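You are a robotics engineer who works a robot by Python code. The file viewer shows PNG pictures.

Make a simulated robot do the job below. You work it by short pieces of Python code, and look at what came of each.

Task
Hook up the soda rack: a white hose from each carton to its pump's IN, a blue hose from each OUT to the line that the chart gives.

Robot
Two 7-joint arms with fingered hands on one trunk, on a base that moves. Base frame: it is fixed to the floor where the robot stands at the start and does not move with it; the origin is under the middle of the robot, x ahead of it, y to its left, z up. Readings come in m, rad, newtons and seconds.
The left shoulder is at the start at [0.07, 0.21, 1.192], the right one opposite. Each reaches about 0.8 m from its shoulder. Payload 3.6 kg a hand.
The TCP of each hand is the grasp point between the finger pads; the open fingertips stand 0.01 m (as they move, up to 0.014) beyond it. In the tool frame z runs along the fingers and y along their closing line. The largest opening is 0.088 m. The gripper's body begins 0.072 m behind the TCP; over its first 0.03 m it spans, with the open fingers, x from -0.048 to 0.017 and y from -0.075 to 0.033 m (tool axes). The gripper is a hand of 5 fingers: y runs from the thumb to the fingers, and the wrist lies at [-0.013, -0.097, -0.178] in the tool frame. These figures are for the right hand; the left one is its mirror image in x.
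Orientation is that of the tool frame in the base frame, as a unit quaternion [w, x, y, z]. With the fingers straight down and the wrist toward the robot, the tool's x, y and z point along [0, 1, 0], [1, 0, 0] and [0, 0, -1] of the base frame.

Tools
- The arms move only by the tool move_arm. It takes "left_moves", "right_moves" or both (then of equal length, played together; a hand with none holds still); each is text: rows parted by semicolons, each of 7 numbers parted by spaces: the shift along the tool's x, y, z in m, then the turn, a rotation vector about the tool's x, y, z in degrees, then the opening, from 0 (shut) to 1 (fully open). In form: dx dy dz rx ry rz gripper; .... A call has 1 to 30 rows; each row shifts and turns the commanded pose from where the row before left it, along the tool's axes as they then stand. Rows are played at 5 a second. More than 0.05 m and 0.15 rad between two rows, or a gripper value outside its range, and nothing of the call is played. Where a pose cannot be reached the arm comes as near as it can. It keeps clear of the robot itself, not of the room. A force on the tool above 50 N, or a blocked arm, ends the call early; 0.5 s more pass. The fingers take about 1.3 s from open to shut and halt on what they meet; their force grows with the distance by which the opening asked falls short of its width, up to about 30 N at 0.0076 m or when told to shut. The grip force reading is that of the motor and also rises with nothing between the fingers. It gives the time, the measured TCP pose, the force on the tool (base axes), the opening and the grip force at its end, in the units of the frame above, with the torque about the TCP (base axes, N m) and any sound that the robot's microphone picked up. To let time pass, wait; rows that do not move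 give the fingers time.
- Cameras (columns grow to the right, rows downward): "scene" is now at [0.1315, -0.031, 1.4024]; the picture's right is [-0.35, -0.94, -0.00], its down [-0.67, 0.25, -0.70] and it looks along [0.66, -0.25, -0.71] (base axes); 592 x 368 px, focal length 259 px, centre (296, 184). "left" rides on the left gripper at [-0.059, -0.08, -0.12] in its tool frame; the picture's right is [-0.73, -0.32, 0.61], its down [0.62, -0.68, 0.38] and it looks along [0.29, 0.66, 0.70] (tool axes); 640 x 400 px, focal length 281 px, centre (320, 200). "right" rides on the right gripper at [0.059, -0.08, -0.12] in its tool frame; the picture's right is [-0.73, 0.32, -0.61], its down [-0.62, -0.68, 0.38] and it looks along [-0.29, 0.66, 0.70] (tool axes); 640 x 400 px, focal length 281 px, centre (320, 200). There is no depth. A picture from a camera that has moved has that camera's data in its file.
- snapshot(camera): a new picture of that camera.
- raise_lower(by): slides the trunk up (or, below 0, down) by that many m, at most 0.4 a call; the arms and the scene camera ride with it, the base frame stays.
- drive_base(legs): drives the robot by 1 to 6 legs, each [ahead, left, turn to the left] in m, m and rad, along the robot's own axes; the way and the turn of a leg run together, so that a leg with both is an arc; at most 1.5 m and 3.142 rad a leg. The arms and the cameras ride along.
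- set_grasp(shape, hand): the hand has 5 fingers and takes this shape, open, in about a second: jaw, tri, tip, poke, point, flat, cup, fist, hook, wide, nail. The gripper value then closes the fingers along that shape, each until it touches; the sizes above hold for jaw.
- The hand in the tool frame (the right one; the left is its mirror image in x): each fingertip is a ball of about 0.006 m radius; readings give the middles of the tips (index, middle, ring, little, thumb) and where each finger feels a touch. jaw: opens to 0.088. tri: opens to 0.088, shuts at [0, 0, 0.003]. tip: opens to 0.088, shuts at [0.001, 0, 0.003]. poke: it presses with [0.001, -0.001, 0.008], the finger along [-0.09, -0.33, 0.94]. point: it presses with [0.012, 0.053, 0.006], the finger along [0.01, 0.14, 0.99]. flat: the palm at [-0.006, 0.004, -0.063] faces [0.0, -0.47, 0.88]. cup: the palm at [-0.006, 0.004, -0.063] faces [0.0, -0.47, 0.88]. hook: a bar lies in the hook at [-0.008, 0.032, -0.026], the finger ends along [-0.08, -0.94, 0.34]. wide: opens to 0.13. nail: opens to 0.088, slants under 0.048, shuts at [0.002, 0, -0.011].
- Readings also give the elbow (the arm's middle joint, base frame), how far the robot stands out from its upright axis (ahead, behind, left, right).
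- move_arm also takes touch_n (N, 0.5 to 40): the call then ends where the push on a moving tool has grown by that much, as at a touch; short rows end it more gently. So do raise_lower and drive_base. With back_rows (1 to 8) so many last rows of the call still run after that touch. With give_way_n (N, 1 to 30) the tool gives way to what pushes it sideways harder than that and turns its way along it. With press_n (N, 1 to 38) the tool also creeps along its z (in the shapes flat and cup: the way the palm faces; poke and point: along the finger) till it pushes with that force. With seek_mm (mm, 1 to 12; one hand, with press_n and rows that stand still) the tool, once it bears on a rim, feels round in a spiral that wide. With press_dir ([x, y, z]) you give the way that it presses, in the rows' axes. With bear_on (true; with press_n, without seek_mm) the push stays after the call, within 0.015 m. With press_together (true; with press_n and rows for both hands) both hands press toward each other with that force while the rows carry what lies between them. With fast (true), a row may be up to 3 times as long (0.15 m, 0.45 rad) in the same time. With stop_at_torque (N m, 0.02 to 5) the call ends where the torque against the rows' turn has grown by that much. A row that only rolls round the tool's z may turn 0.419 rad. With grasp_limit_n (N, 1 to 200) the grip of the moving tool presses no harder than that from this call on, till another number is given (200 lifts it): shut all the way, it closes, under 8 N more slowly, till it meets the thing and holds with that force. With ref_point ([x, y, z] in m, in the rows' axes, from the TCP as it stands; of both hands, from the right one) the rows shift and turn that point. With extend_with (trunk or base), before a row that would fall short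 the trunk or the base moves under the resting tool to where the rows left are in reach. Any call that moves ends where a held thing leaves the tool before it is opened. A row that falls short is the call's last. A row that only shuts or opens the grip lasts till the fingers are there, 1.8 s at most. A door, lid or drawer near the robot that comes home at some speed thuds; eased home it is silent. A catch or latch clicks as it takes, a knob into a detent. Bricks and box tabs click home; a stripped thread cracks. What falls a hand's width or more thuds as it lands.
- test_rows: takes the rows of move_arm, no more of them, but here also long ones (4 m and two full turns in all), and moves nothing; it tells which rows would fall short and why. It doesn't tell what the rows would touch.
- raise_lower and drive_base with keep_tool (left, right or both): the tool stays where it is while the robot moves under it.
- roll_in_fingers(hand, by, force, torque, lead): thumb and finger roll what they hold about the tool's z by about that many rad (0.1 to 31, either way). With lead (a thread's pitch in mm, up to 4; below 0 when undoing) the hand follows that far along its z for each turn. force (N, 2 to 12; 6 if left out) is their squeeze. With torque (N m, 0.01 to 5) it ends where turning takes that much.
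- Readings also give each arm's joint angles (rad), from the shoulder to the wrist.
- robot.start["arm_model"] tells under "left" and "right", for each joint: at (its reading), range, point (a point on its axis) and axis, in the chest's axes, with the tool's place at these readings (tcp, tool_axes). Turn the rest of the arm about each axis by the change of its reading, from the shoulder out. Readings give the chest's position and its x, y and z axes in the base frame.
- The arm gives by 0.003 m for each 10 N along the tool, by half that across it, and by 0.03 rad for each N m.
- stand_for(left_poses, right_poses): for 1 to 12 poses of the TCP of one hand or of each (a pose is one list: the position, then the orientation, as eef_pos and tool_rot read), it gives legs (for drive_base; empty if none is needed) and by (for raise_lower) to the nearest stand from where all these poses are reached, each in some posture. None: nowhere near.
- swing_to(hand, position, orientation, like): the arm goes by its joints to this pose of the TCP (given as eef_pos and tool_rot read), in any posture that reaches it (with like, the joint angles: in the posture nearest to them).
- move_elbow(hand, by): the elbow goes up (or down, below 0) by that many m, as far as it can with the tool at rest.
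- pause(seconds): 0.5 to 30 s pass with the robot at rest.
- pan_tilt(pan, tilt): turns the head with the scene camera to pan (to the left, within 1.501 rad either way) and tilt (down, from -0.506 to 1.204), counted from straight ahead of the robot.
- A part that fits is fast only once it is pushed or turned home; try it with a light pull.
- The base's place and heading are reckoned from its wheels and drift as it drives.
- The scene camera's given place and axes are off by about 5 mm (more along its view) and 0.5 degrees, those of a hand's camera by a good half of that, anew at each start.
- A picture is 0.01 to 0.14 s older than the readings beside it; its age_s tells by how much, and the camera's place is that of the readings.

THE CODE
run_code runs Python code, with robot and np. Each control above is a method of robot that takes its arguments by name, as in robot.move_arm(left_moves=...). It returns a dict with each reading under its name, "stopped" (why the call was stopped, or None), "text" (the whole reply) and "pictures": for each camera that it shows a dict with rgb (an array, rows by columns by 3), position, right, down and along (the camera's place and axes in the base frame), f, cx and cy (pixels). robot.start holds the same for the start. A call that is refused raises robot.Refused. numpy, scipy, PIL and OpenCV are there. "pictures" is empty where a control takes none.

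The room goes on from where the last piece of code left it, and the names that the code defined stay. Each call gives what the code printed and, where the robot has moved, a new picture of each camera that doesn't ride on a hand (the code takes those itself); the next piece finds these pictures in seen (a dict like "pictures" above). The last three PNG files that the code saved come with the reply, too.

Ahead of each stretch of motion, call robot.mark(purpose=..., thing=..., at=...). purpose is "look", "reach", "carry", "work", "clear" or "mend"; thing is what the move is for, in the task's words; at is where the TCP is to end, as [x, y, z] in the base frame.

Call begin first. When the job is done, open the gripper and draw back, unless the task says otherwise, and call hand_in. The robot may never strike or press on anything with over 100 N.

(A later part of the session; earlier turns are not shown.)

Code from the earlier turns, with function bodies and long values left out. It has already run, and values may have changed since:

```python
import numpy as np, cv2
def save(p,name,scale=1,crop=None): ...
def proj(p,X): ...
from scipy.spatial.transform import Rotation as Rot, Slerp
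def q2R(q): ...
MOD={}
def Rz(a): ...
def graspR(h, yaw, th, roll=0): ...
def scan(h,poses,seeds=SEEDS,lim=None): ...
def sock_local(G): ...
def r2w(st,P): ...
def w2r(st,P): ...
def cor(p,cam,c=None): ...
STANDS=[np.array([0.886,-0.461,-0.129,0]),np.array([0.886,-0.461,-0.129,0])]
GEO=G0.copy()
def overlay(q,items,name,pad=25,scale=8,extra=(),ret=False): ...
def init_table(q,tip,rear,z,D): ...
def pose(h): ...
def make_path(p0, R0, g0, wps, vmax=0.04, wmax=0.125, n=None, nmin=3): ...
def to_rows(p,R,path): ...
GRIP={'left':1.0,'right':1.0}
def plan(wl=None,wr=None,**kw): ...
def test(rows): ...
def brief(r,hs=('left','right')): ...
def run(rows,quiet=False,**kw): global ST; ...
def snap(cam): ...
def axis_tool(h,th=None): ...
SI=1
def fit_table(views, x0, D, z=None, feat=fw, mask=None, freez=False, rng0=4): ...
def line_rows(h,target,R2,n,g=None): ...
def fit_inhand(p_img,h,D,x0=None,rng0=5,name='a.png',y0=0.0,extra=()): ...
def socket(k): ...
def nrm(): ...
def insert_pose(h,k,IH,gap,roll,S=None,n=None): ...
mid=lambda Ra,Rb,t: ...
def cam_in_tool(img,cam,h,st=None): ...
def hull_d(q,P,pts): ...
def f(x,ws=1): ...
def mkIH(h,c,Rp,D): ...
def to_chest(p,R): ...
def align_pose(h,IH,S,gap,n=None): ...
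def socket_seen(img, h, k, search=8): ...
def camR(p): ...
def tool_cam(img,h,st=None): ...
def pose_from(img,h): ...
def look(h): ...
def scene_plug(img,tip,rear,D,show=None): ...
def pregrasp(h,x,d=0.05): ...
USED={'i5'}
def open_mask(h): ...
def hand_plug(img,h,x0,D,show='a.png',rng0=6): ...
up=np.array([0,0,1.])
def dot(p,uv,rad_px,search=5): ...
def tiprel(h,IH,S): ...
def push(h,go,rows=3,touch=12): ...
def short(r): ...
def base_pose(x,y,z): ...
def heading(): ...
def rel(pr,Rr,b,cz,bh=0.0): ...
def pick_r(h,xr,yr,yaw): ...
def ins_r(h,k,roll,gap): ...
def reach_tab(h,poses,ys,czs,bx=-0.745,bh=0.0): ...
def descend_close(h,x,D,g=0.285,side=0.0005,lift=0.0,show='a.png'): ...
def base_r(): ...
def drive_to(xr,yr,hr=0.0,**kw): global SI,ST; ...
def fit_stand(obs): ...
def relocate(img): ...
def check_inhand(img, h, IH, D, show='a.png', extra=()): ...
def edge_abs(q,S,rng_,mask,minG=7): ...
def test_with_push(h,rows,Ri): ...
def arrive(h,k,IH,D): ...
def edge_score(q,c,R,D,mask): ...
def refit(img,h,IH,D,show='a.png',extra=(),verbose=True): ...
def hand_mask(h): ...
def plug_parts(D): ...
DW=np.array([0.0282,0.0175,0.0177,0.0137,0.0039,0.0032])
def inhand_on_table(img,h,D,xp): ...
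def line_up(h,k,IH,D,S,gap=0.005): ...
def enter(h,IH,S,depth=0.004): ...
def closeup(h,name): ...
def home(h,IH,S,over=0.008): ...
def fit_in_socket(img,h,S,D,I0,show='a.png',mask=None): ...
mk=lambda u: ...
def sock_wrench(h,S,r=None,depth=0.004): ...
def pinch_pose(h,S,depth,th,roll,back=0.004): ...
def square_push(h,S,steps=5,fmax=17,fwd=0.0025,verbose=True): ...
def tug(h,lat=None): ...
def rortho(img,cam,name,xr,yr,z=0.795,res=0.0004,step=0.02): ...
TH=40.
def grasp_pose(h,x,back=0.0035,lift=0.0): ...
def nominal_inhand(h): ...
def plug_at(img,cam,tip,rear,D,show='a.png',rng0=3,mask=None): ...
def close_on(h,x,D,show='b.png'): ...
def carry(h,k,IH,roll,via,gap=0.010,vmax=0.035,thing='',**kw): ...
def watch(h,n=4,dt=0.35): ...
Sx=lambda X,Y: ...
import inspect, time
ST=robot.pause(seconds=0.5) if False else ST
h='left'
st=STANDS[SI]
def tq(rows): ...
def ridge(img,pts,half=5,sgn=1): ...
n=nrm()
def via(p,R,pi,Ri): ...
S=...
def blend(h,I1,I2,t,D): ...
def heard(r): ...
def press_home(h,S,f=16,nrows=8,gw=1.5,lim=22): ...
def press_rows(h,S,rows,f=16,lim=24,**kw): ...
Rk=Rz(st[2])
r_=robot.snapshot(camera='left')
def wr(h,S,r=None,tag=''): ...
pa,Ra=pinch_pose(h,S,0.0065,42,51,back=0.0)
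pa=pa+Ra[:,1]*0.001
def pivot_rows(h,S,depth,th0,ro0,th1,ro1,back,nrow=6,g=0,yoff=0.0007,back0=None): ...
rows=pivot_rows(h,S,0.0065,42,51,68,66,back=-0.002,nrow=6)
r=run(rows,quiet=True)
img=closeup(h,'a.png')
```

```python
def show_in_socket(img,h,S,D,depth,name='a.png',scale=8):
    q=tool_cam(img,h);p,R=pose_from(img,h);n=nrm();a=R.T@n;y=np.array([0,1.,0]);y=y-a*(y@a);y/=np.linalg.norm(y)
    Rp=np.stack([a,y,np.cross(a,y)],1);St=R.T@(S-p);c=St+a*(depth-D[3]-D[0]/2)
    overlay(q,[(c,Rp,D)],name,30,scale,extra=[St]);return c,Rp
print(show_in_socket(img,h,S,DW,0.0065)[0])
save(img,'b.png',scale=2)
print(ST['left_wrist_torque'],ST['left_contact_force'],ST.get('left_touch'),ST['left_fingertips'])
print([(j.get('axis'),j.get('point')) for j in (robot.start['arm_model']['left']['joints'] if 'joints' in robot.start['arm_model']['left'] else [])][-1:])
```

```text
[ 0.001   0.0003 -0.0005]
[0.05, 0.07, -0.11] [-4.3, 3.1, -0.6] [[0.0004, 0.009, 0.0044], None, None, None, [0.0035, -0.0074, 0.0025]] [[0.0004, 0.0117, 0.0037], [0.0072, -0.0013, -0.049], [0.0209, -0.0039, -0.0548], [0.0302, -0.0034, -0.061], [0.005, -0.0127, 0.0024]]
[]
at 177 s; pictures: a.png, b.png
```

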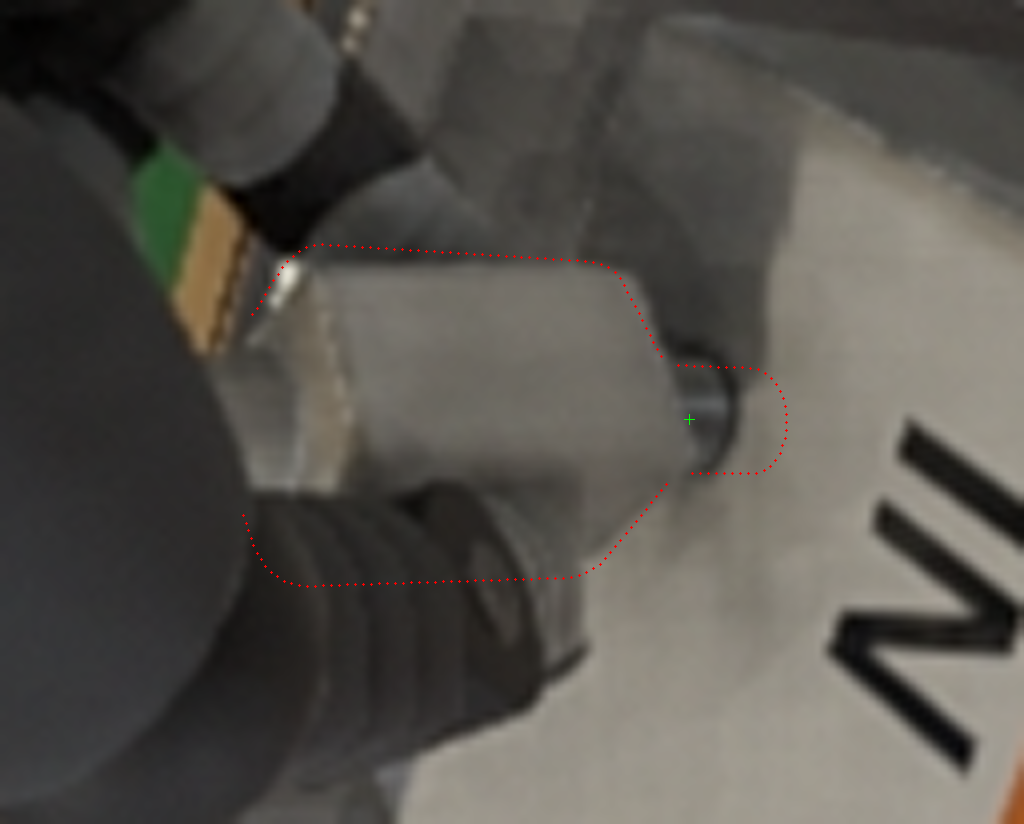

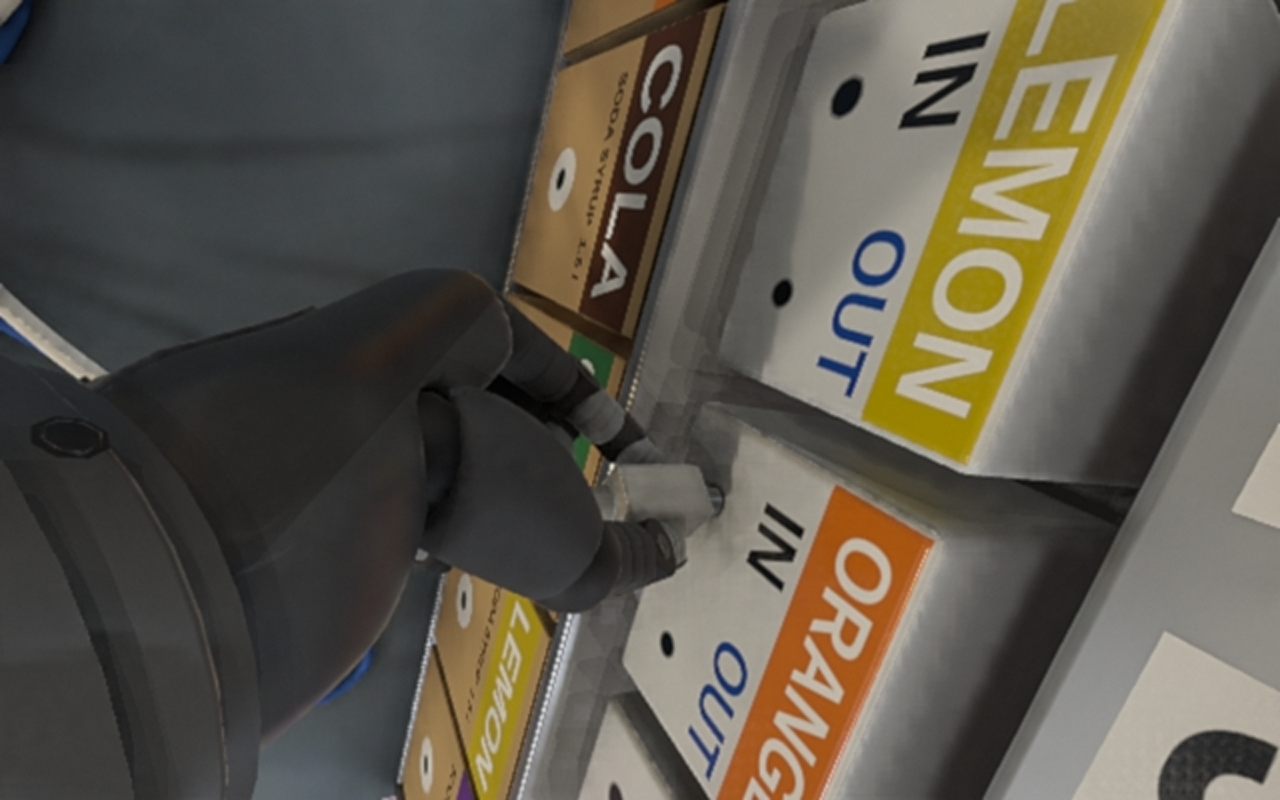

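```python
p,R=pose(h)
pb,Rb=pinch_pose(h,S,0.0065,63,66,back=-0.002)
print(Rot.from_matrix(R.T@Rb).as_rotvec(degrees=True).round(1),(R.T@(pb-p)*1e3).round(1))
r=run({h:['0 0 0 0 -4 0 0','0 0 0 0 0 0 0']},quiet=True,grasp_limit_n=30);wr(h,S);print(r[h+'_joint angles'])
```

```text
[-0.3  4.6 -0.4] [-0.   0.3 -1.7]
 None pinch rel [-17.4  -2.3   1.9] F [-3.9  1.9 -0.1] Ftool [-0.3  0.8 -4.2] M [-0.01  0.13 -0.11] gf 30.0 [[-1.0, 12.2, 3.1], [4.7, -10.8, 1.1]] []
[0.819, -0.171, -0.335, 1.178, -0.199, -1.197, 3.016]
at 182 s; pictures: scene
```

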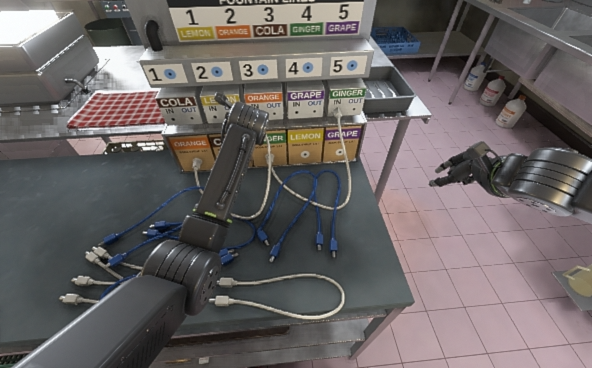

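```python
p,R=pose(h);d=R.T@n*0.002
r=run({h:['%.4f %.4f %.4f 0 3.5 0 0'%tuple(d)]*2},quiet=True);wr(h,S);print(r[h+'_joint angles'],r[h+'_wrist_torque'])
img=look(h);show_in_socket(img,h,S,DW,0.0065)
```

```text
None pinch rel [-16.3  -2.3   0.3] F [-10.3   1.    0.4] Ftool [ 3.4 -0.1 -9.8] M [ 0.04  0.13 -0.03] gf 29.8 [[0.7, 11.7, 3.4], [4.7, -10.8, 1.1]] []
[0.845, -0.129, -0.335, 1.169, -0.049, -1.213, 2.897] [0.06, 0.12, 0.0]
at 183 s; pictures: scene, a.png
```

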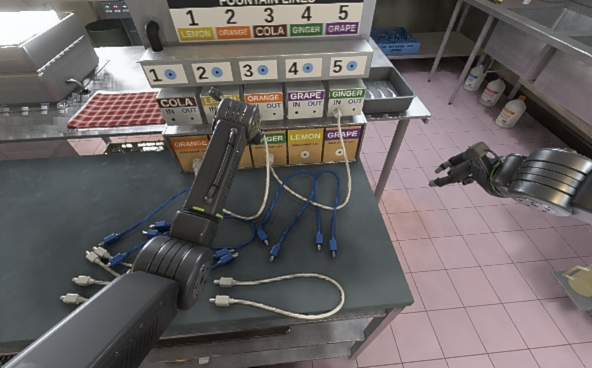

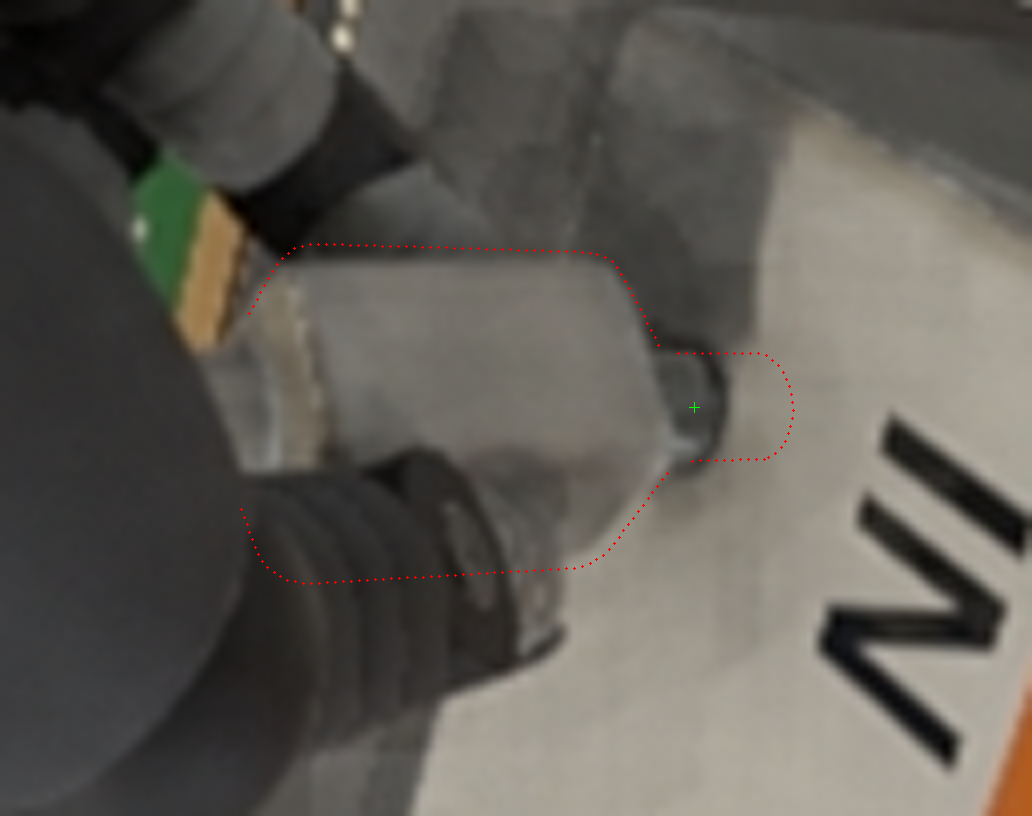

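```python
ok=square_push(h,S,steps=4,fmax=24,fwd=0.003);wr(h,S)
img=closeup(h,'a.png')
```

```text
step [3.  0.6 2.4] F [-14.4   0.9  -2.6] M [ 0.01  0.04 -0.04] moved [ 2.7 -0.8  2. ] [[-0.0, 13.0, 2.0], [5.0, -8.0, 1.0]] []
step [3.  1.2 0.8] F [-18.6  -0.4  -2.4] M [ 0.01  0.11 -0.04] moved [ 3.7 -0.2  1.3] [[-1.0, 12.0, 4.0], [6.0, -8.0, -0.0]] []
step [3.  1.2 2.4] F [-15.1   0.6  -4.4] M [0.02 0.08 0.  ] moved [9.3 1.5 4.1] [[-0.0, 14.0, 4.0], [7.0, -9.0, -0.0]] ['heard: snap']
 None pinch rel [-8.5  0.1  4.8] F [-14.3   0.7  -4.6] Ftool [  7.3   4.5 -12.4] M [ 0.02  0.08 -0.  ] gf 30.2 [[-0.3, 13.6, 3.9], [6.7, -8.7, -0.1]] ['heard: snap']
at 185 s; pictures: scene, a.png
```

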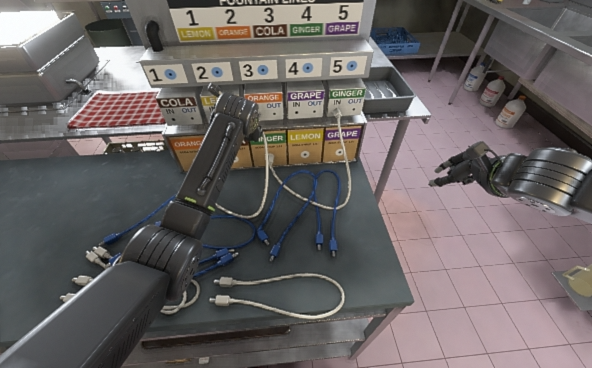

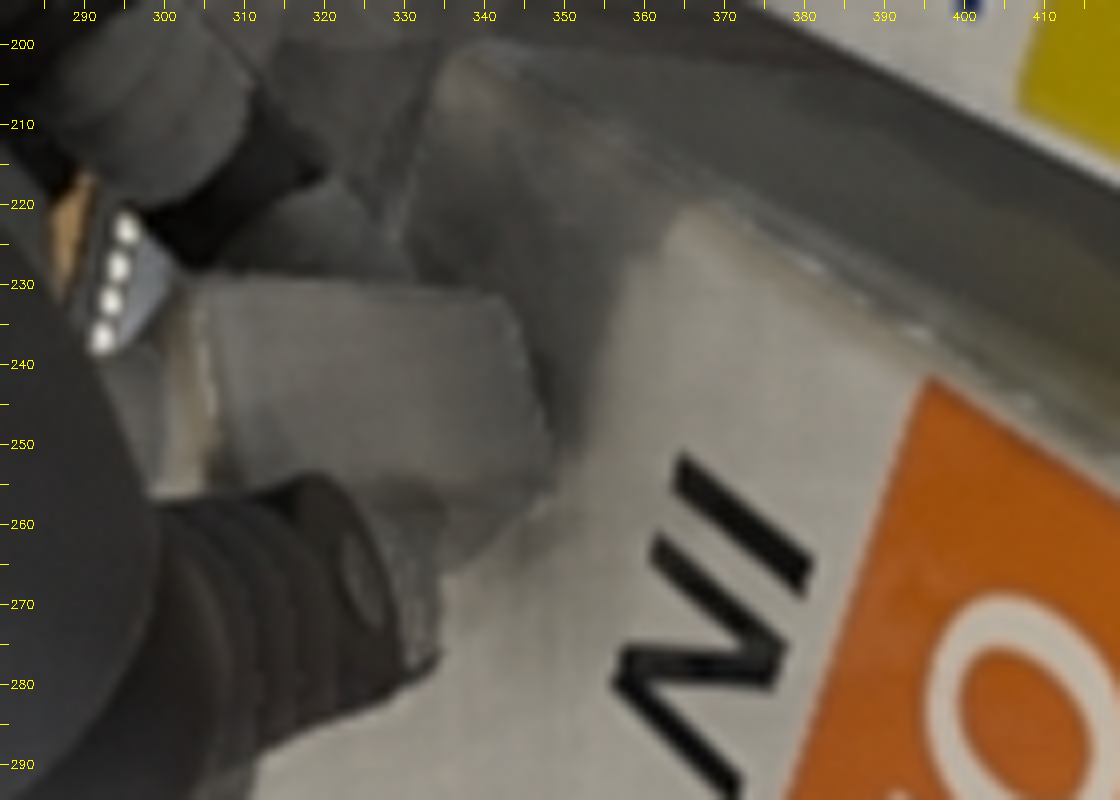

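```python
dd,Fx=tug(h);USED.add('i3');wr(h,S)
def limAB(h,post):
    lim=MOD[h]['rng'].copy()
    if post=='A':lim[5,1]=0.3;lim[6,0]=-0.6
    else:lim[5,0]=-0.3;lim[4,1]=0.3
    return lim
SA=np.array([[1.2,0.5,-1.2,1.4,0.7,-1.0,1.2],[0.7,0.3,-0.3,1.4,0,-0.8,1.8],[1.0,0.6,-1.0,1.4,0.5,-0.5,0.3],[1.3,0.8,-1.5,1.4,1.5,-0.9,2.4]])
SB=np.array([[1.2,0.6,-1.5,1.2,-1.9,0.8,-0.5],[1.5,1.0,-1.9,1.4,-1.6,0.9,-2.0],[1.0,0.5,-1.0,1.4,-2.3,0.8,0.3]])
def push_r(h,k,th,roll,depth=0.0065):
    R=graspR(h,0,th,roll);return sock_local(GEO)[k]+[depth-0.0137-0.0141-0.004,0,0]-R@[0,0,0.003],R
def tabAB(h,poses,ys,czs,bx=-0.745,bh=0.0,posts='AB'):
    for post in posts:
      for cz in czs:
        L_=[rel(p,R,(bx,y),cz,bh) for y in ys for p,R in poses];Q,M=scan(h,L_,seeds=SA if post=='A' else SB,lim=limAB(h,post));M=M.reshape(len(ys),-1)
        print(post,'cz',cz,' | '.join('%5.2f: '%y+' '.join(' . ' if m<0 else '%3d'%(m*100) for m in row) for y,row in zip(ys,M)))
H='right'
poses=[pick_r(H,-0.375,0.11,82),push_r(H,'c5',40,35),push_r(H,'c5',68,35,0.02),push_r(H,'i4',40,45),push_r(H,'i4',68,55,0.02)]
tabAB(H,poses,[-0.02,0.05,0.12,0.2],[1.05,1.18,1.3])
```

```text
tug: moved mm -2.9 F [4.5 0.4 2.6] []
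 None pinch rel [-11.9  -1.6   2. ] F [4.5 0.4 2.6] Ftool [-3.2 -2.2  3.4] M [ 0.04  0.16 -0.04] gf 30.0 [[-0.4, 12.6, 2.7], [4.8, -9.0, 0.2]] []
A cz 1.05 -0.02:   2  24  23  22  .  |  0.05:   4  37  27  30   2 |  0.12:  .   44  32  33   2 |  0.20:  .   49  44  32   8
A cz 1.18 -0.02:  38  34  32  19  15 |  0.05:  42  43  45  25  18 |  0.12:  32  62  58  33  18 |  0.20:  27  43  68  46  22
A cz 1.3 -0.02:  60  .   .   30  12 |  0.05:  71  .   .   32  25 |  0.12:  75  .   .   40  38 |  0.20:  71  .   .   61  53
B cz 1.05 -0.02:  11  42  38  31  39 |  0.05:  .   45  36  33  42 |  0.12:  .   49  35  34  46 |  0.20:  .   53  42  33  51
B cz 1.18 -0.02:  .   57  25  43  47 |  0.05:  .   63  19  46  51 |  0.12:  .   69  16  49  54 |  0.20:  13  43  22  51  59
B cz 1.3 -0.02:  .   .   .   56  42 |  0.05:  .   .   .   60  36 |  0.12:   3  .   .   64  33 |  0.20:  22  .   .   68  39
at 185 s; pictures: scene
```

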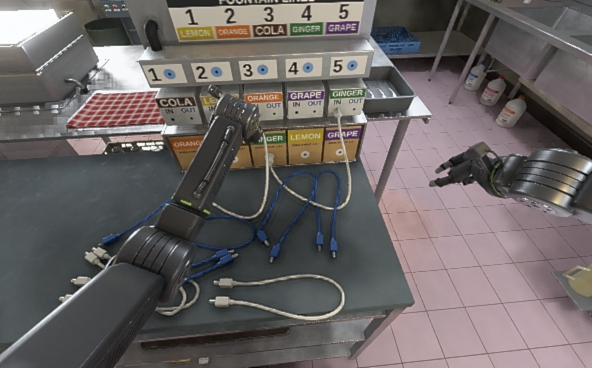

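```python
def park_pose(h,x=0.45,y=0.35,z=1.02,yaw=50):
    s=1 if h=='left' else -1
    return base_pose(x,s*y,z),graspR(h,heading()-s*yaw,TH)
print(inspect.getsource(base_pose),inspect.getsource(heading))
def off_way(h,g=0.33,back=0.03,lift=0.03):
    p,R=pose(h);n=nrm();y=R[:,1];u=np.cross(n,y);u=u if u@(-R[:,2]+ (R[:,0] if h=='right' else -R[:,0]))>0 else -u
    return [(p-n*0.008+u*0.012,R,g),(p-n*back+u*lift,R,g)]
def release_rows(h,W,g=0.3,**kw):
    g0=GRIP[h];GRIP[h]=g;rows=plan(**{'w'+h[0]:W},**kw);GRIP[h]=g0
    rows[h]=['0 0 0 0 0 0 %.3f'%g]+rows[h];return rows
pk,Rpk=park_pose('left');p,R=pose(h)
W=off_way(h);W+=[(W[-1][0]-n*0.08+Rk@[0,0.06,0.02],mid(R,Rpk,0.35),0.33),(pk,Rpk,0.33)]
rows=release_rows(h,W,vmax=0.042);print(len(rows[h]),tq(rows),[w2r(st,w[0]).round(3) for w in W])
```

```text
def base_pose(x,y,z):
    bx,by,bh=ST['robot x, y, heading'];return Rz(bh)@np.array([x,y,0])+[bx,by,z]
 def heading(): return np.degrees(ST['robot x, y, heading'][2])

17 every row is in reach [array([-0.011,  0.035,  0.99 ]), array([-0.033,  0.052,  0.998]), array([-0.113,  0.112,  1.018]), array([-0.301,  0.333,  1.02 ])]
at 185 s; pictures: scene
```

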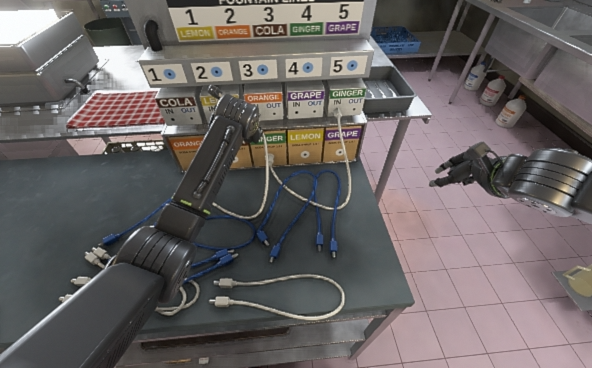

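```python
W[0]=(W[0][0],W[0][1],0.27)
rows=release_rows(h,W,g=0.27,vmax=0.042)
robot.mark(purpose='clear',thing='ORANGE white hose',at=pk.tolist())
r=run(rows,quiet=True);short(r);print(r['stopped'],heard(r),r['left_joint angles'])
robot.mark(purpose='reach',thing='white hose for GRAPE',at=r2w(st,np.array([-0.375,0.11,0.8])).tolist())
S0=drive_to(-0.748,0.08,0.0);st=STANDS[SI];print(base_r())
save(S0,'a.png',scale=2);rortho(S0,'scene','c.png',(-0.48,0.02),(-0.3,0.55),z=0.80,res=0.0007,step=0.05)
```

```text
None [] [0.628, 1.864, -0.916, 2.347, 0.654, -0.569, 2.138]
drive [0.001 0.101] 0.0 None []
relocated by [ 0.2 -1.4 -1.3  0. ] rms 0.05 16 base in rack frame [-0.75   0.08   0.005]
(np.float64(-0.7500626238224692), np.float64(0.08008747265861815), np.float64(0.004977135861673615))
at 193 s; pictures: scene, a.png, c.png
```

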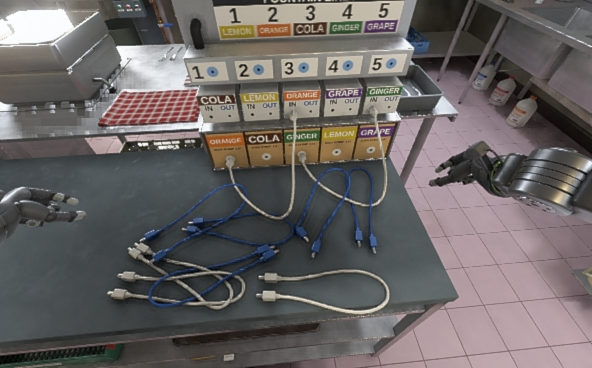

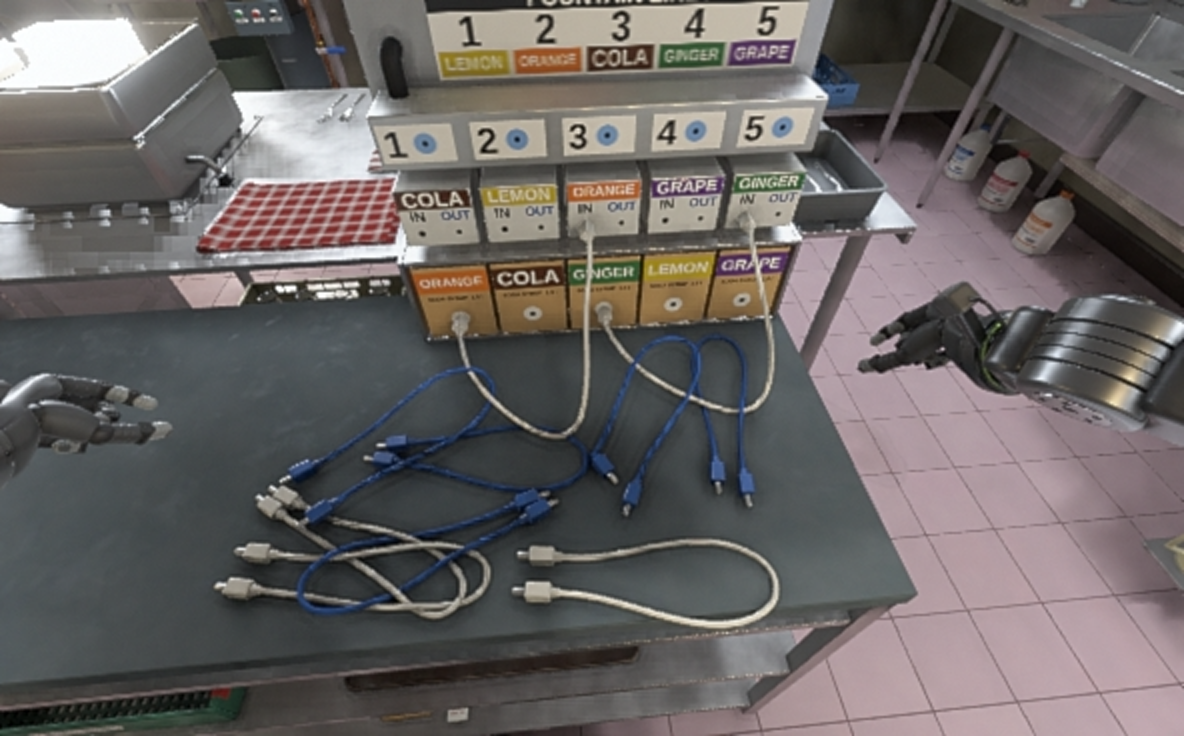

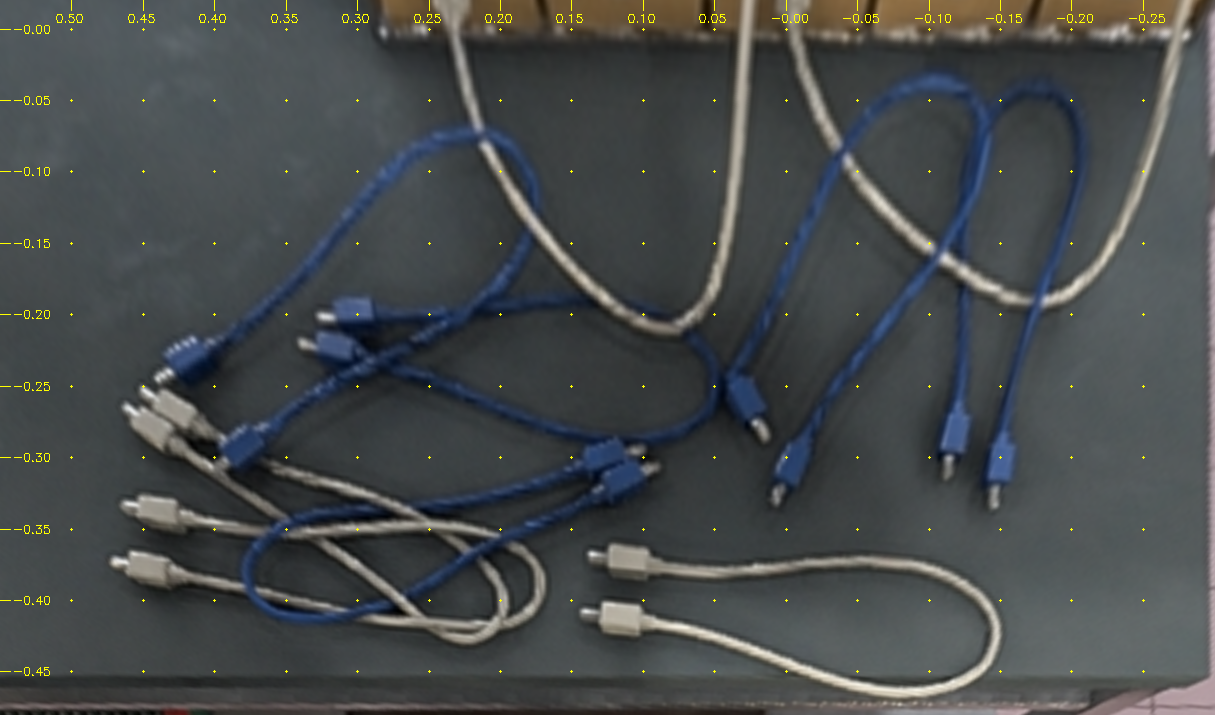

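```python
h='right';n=nrm();Rk=Rz(st[2])
x=scene_plug(S0,(259,277.5),(277,278),DW)
pg,Rg=pregrasp(h,x);p,R=pose(h)
rows=plan(wr=[(pg+up*0.06-Rg[:,2]*0.02,Rg,0.3),(pg,Rg,0.3)],vmax=0.044);txt=tq(rows);print(len(rows[h]),txt)
if 'every row' in txt:
    robot.mark(purpose='reach',thing='white hose for GRAPE, first plug',at=grasp_pose(h,x)[0].tolist())
    r=run(rows,quiet=True,grasp_limit_n=14);short(r);print(r[h+'_joint angles'])
    img=look(h);x,rms,nn=hand_plug(img,h,x,DW);save(img,'b.png',scale=2)
```

```text
scene plug [ 0.5457 -0.3152  1.3065] -> [ 0.5448 -0.3155  1.26    0.7993] 72.2 0.18 27 rack frame [-0.373  0.11   0.799]
11 right hand would fall short: row 4, 5, 6, 7 (row 4: joint 4 at its end (1 is at the shoulder); short by 0.023 m and 0.035 rad; another posture of the
at 193 s; pictures: scene
```

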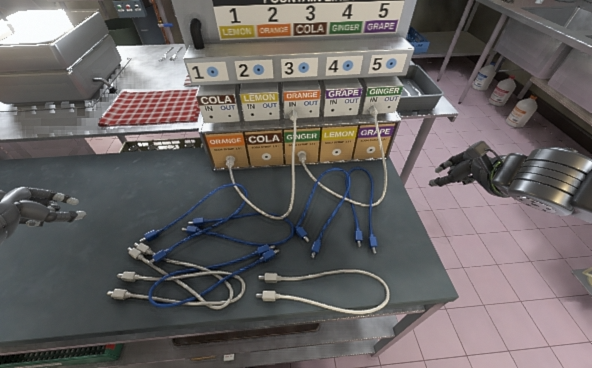

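```python
def go_pre(h,x,D,vias,thing,g=0.3,lim=14,vmax=0.044,first=None,d=0.05):
    pg,Rg=pregrasp(h,x,d);p,R=pose(h)
    for via in vias:
        W=via(p,R,pg,Rg)+[(pg,Rg,g)]
        rows=release_rows(h,W,g=first,vmax=vmax) if first else plan(**{'w'+h[0]:W},vmax=vmax)
        dn=Rg.T@(grasp_pose(h,x)[0]-pg)
        txt=tq({h:rows[h][:29]+['%.4f %.4f %.4f 0 0 0 0.3'%tuple(dn)]});print(len(rows[h]),txt)
        if 'every row' in txt:
            robot.mark(purpose='reach',thing=thing,at=grasp_pose(h,x)[0].tolist())
            r=run(rows,quiet=True,grasp_limit_n=lim);short(r);print(r['stopped'],r[h+'_joint angles'],heard(r))
            img=look(h);x2,rms,nn=hand_plug(img,h,x,D);save(img,'b.png',scale=2);return x2
    return None
x2=go_pre(h,x,DW,[lambda p,R,pg,Rg:[(base_pose(0.45,-0.15,0.91),mid(R,Rg,0.55),0.3)],lambda p,R,pg,Rg:[(base_pose(0.49,-0.2,0.91),mid(R,Rg,0.4),0.3)]],'white hose for GRAPE, first plug')
```

```text
11 every row is in reach
None [0.984, 0.745, -1.866, 2.316, -0.15, -1.159, 2.412] []
hand plug [ 0.5452 -0.314   1.3087  0.7992] yaw 75.0 shift mm [0.3 1.4] 0.18 95
at 196 s; pictures: scene, a.png, b.png
```

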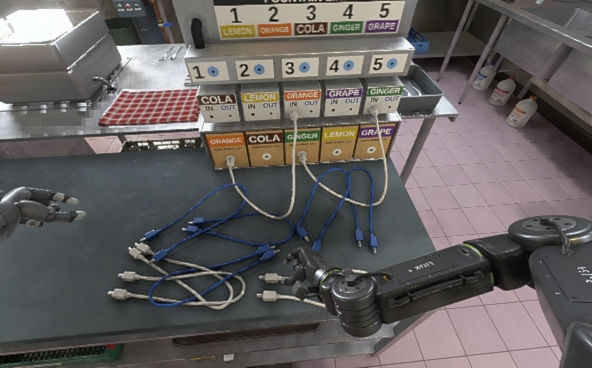

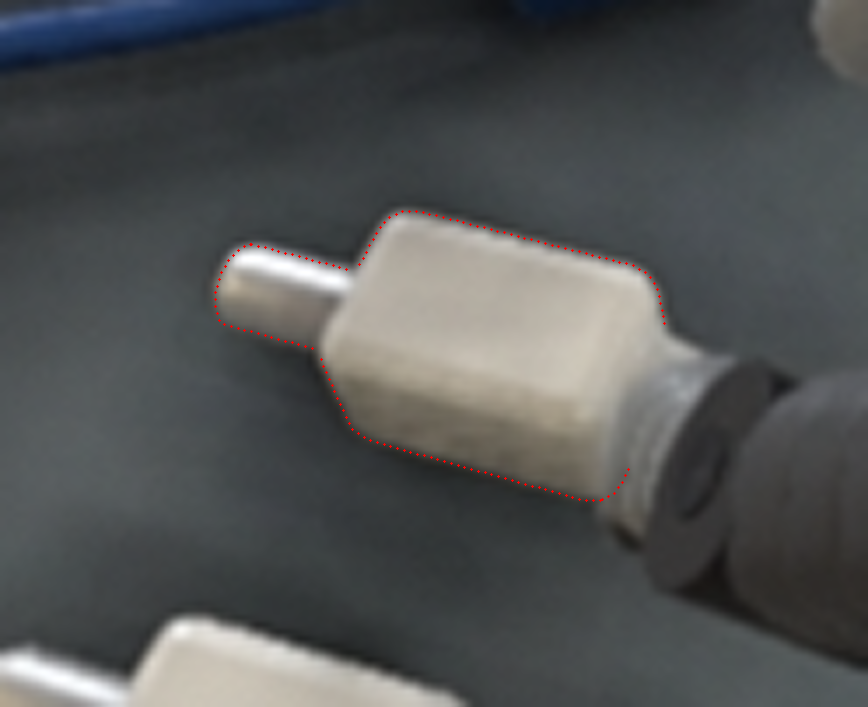

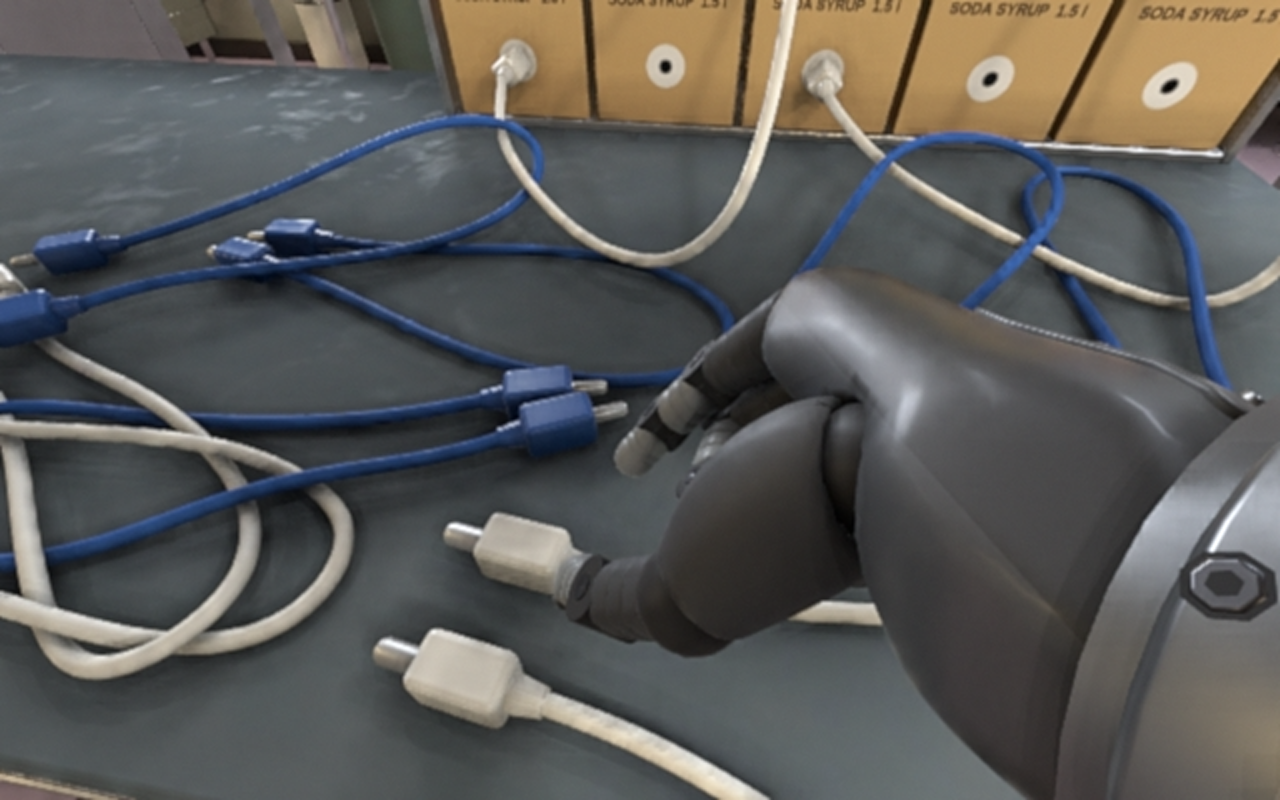

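```python
def carry2(h,k,IH,D,roll,roll2,th2,vias,thing,gap=0.008,vmax=0.038,dry=False):
    n=nrm();p,R=pose(h);S=socket(k);pi,Ri=insert_pose(h,k,IH,gap,roll)
    for via in vias:
        W=via(p,R,pi,Ri)+[(pi,Ri,0)];rows=plan(**{'w'+h[0]:W},vmax=vmax)
        path=[(*pinch_pose(h,S,0.005,TH+(th2-TH)*t,roll+(roll2-roll)*t),0) for t in (0,0.33,0.67,1)];path.append((path[-1][0]+n*0.02,path[-1][1],0))
        allr=rows[h]+to_rows(pi,Ri,path);txt=tq({h:allr});print(len(rows[h]),'+5 rows:',txt)
        if 'every row' in txt and len(allr)<=30:
            if dry:return True
            robot.mark(purpose='carry',thing=thing,at=(pi+n*(gap+0.014)).tolist())
            r=run(rows,quiet=True);short(r);print('carried',r['stopped'],'F',r[h+'_contact_force'],'w',r[h+'_gripper_width'],'q',r[h+'_joint angles'],np.array(r[h+'_fingertips'])[[0,4]].tolist(),heard(r));return r
    return None
def check(h,k,IH,D):
    img=look(h);S=socket_seen(img,h,k);p,R=pose(h)
    I2=refit(img,h,IH,D,extra=[R.T@(S-p)],verbose=False)
    for nm,I in (('old',IH),('new',I2)):
        a=Rz(STANDS[SI][2]).T@R@I['a'];print(nm,'tip rel',tiprel(h,I,S).round(1),'axis off',np.degrees(a[1:]).round(1))
    print('refit rot',I2['rot'].round(1),'rms',round(I2['rms'],2));return S,I2,img
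def good(IH): return IH is not None and np.abs(IH['x'][:3]).max()<0.004 and np.abs(IH['x'][3:]).max()<0.15 and ST[h+'_gripper_width']>0.009
x=x2;IH=descend_close(h,x,DW,show='b.png')
if good(IH):
    def via(p,R,pi,Ri): return [(p+up*0.05+nrm()*0.01,R,0),(pi-nrm()*0.19-up*0.03,mid(R,Ri,0.6),0),(pi-nrm()*0.04,Ri,0)]
    r=carry2(h,'i4',IH,DW,50,58,68,[via],'GRAPE white hose to GRAPE pump IN')
    if r:S,I2,img=check(h,'i4',IH,DW)
```

```text
down: err mm [-3.   1.  -1.5] F [0.3, -1.9, 3.9] [[-0.0042, 0.0196, 0.0094], None, None, None, [-0.0023, -0.0202, 0.0101]] None
closed: w 0.0125 gf 14.5 [[-0.001, 0.0094, 0.0051], None, None, None, [0.0012, -0.009, 0.0033]] [[0.0001, 0.0115, 0.0032], [0.0013, -0.0123, 0.0026]]
on table: offset mm [ 0.1 -0.7 -0.5] rot [ 0.3  0.1 -0.8] 0.27 76
18 +5 rows: every row is in reach
carried None F [-0.6, 0.4, -0.8] w 0.0124 q [1.386, 0.599, -1.382, 1.239, 1.124, -1.107, 2.752] [[0.0001, 0.0115, 0.0032], [0.0039, -0.0109, 0.0023]] []
socket shift mm [-0.6  0.5 -0.2]
old tip rel [-7.6 -1.6 -1.1] axis off [-0.1 -0.1]
new tip rel [-8.2 -8.9  0.3] axis off [-12.5   1.5]
refit rot [  5.6 -10.9  -6.2] rms 0.32
at 203 s; pictures: scene, b.png, a.png
```

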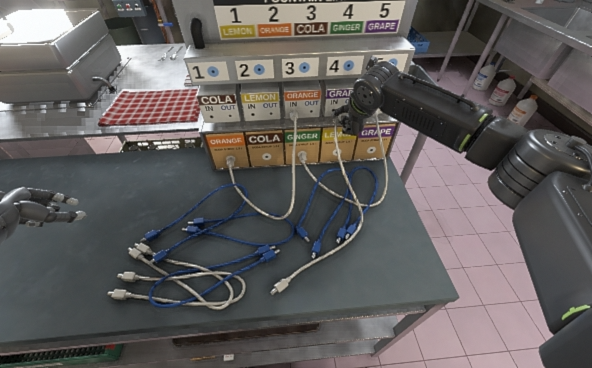

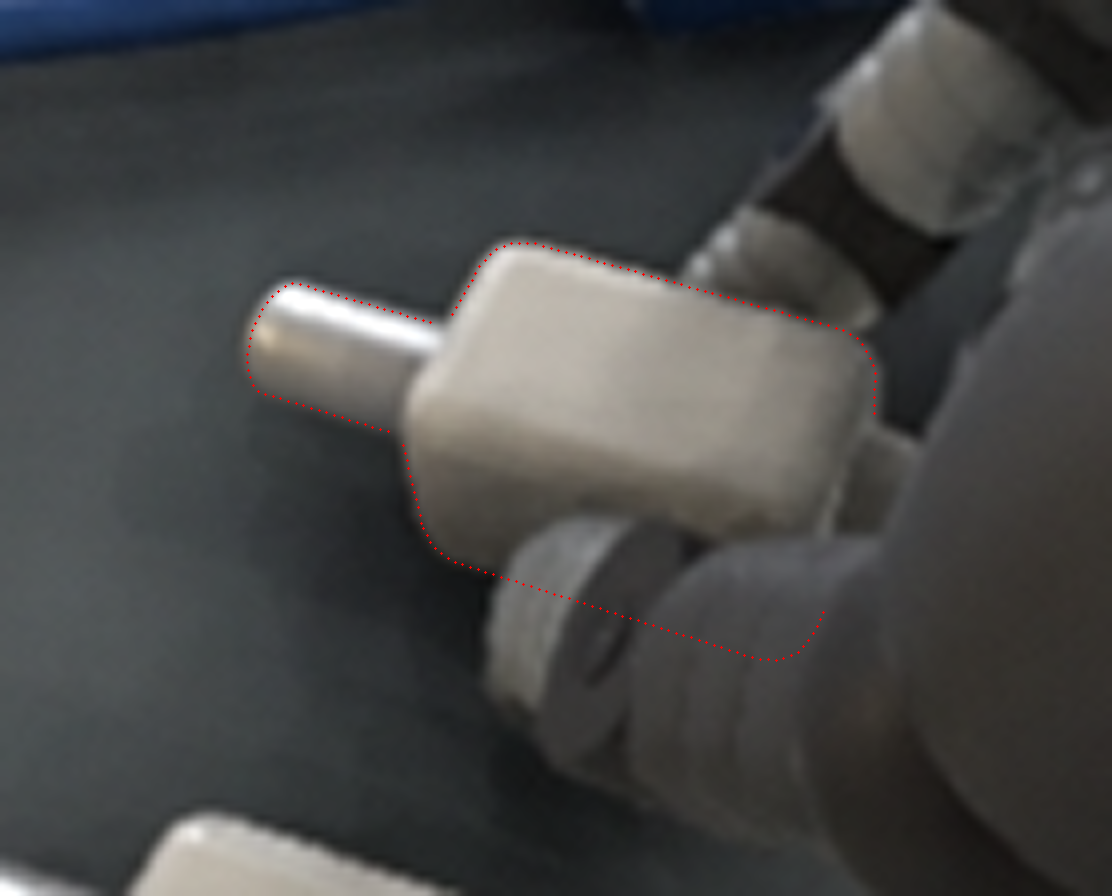

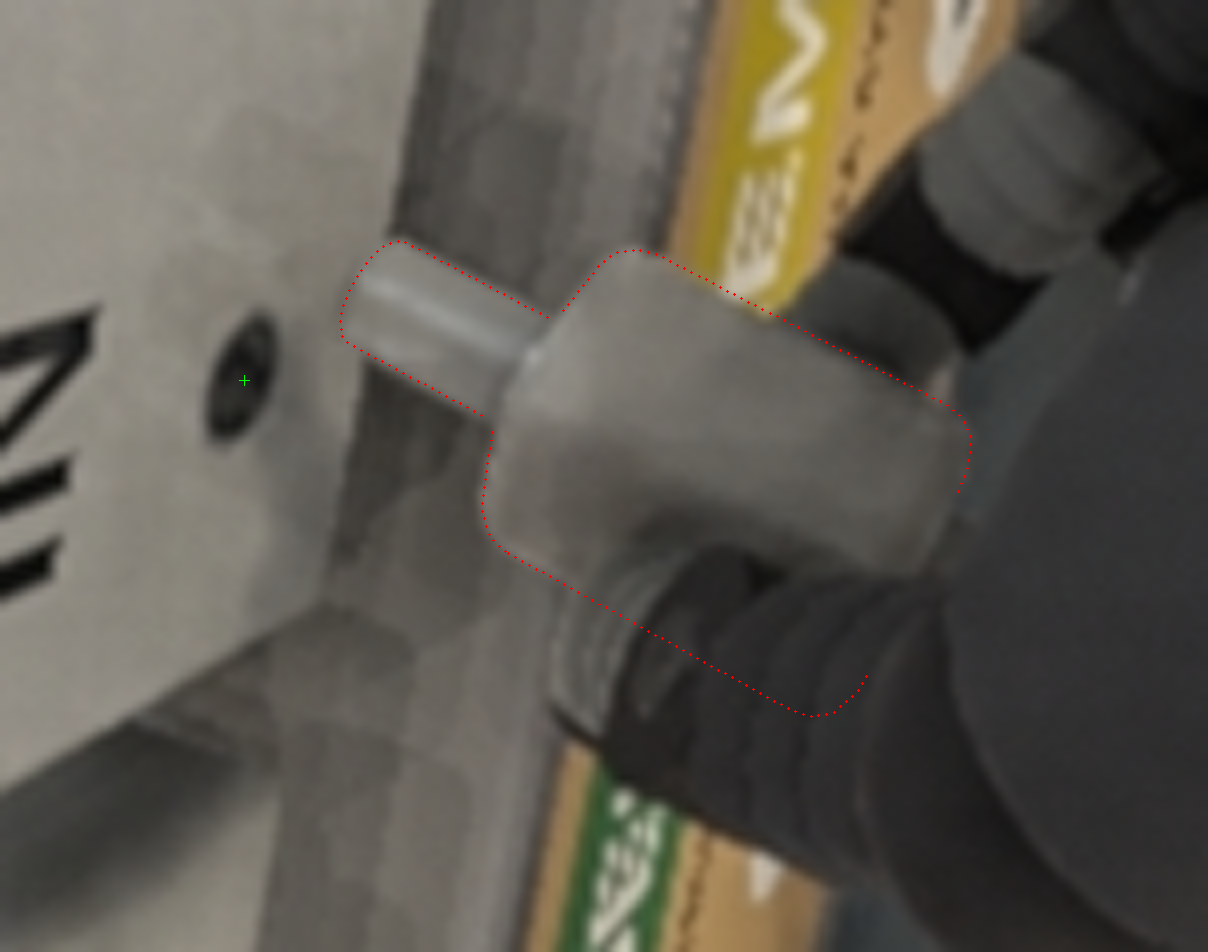

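```python
IH=I2
robot.mark(purpose='work',thing='GRAPE white hose into GRAPE pump IN',at=(align_pose(h,IH,S,-0.0137)[0]).tolist())
r,d=enter(h,IH,S,depth=0.007);wr(h,S);print(r[h+'_joint angles'])
img=closeup(h,'a.png')
```

```text
enter: stopped in row 10 (right hand) tip rel [ 5.2  1.6 -4.3] F [-2.5, 0.9, -1.1] []
 stopped in row 10 (right hand): the force on the tool changed by as much as was asked; the commanded pose now lies on the row's line, as far along as the tool got pinch rel [-26.6   2.6  -4.7] F [-2.6  0.5 -1.1] Ftool [-2.9  0.2 -0.3] M [-0.04 -0.03 -0.01] gf 11.8 [[0.1, 11.5, 3.2], [0.6, -11.7, 3.2]] []
[1.375, 0.543, -1.321, 1.044, 1.3, -1.075, 2.334]
at 206 s; pictures: scene, a.png
```

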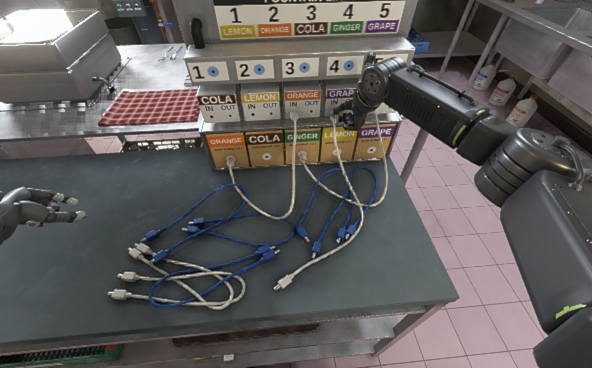

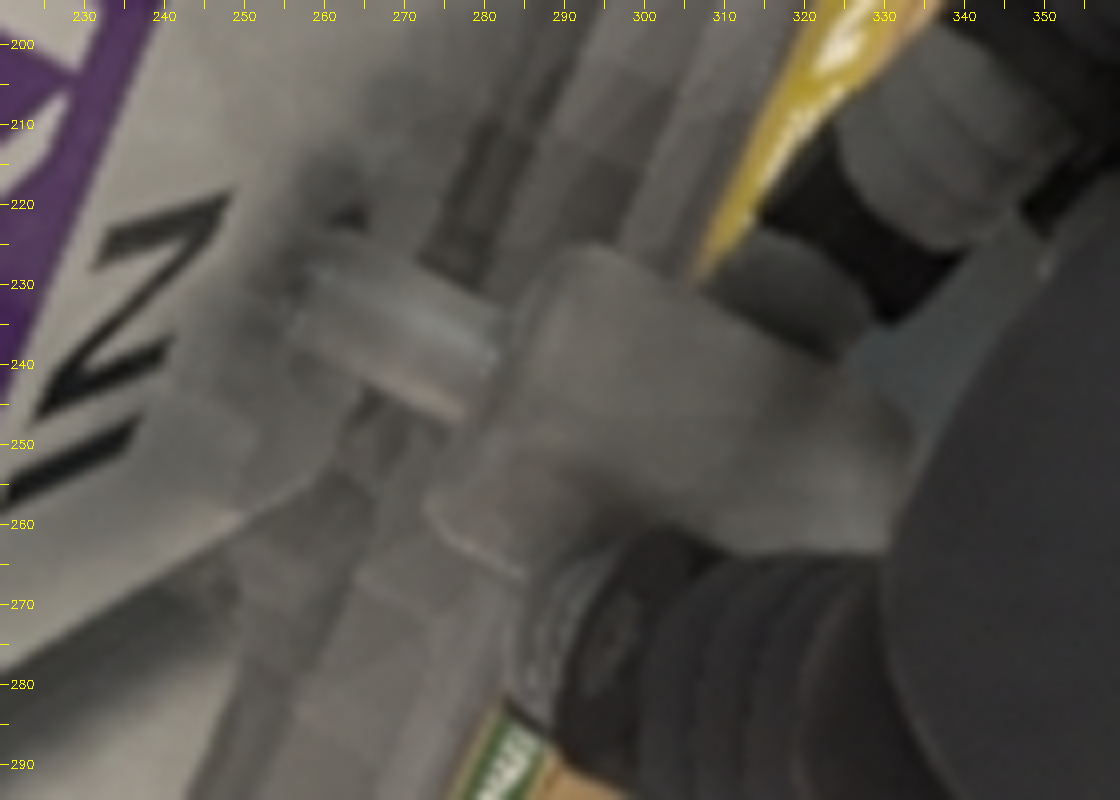

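```python
p,R=pose(h);q=cor(img,h);print('model socket px',proj(q,S),'model tip px',proj(q,p+R@IH['tip']))
I3=refit(img,h,IH,DW,extra=[R.T@(S-p)])
print(tiprel(h,I3,S).round(1))
print(ST['right_eef_pos'],r['right_eef_pos'])
```

```text
model socket px [262.4961 229.8094] model tip px [256.2196 227.0499]
    -7.71 [ 0.1  0.3 -0.2] [-1.2 -4.4  4. ] 63 0.41 tip moved [-0.2  2.5  2.2]
    -7.57 [ 0.   0.3 -0.2] [-1.2 -3.7  3.5] 62 0.42 tip moved [-0.2  2.3  1.8]
    -7.45 [ 0.   0.3 -0.2] [-1.4 -2.9  3. ] 63 0.47 tip moved [-0.1  2.   1.4]
[4.8 1.2 0. ]
[ 0.8707 -0.5605  0.9813] [ 0.8707 -0.5605  0.9813]
at 206 s; pictures: a.png
```

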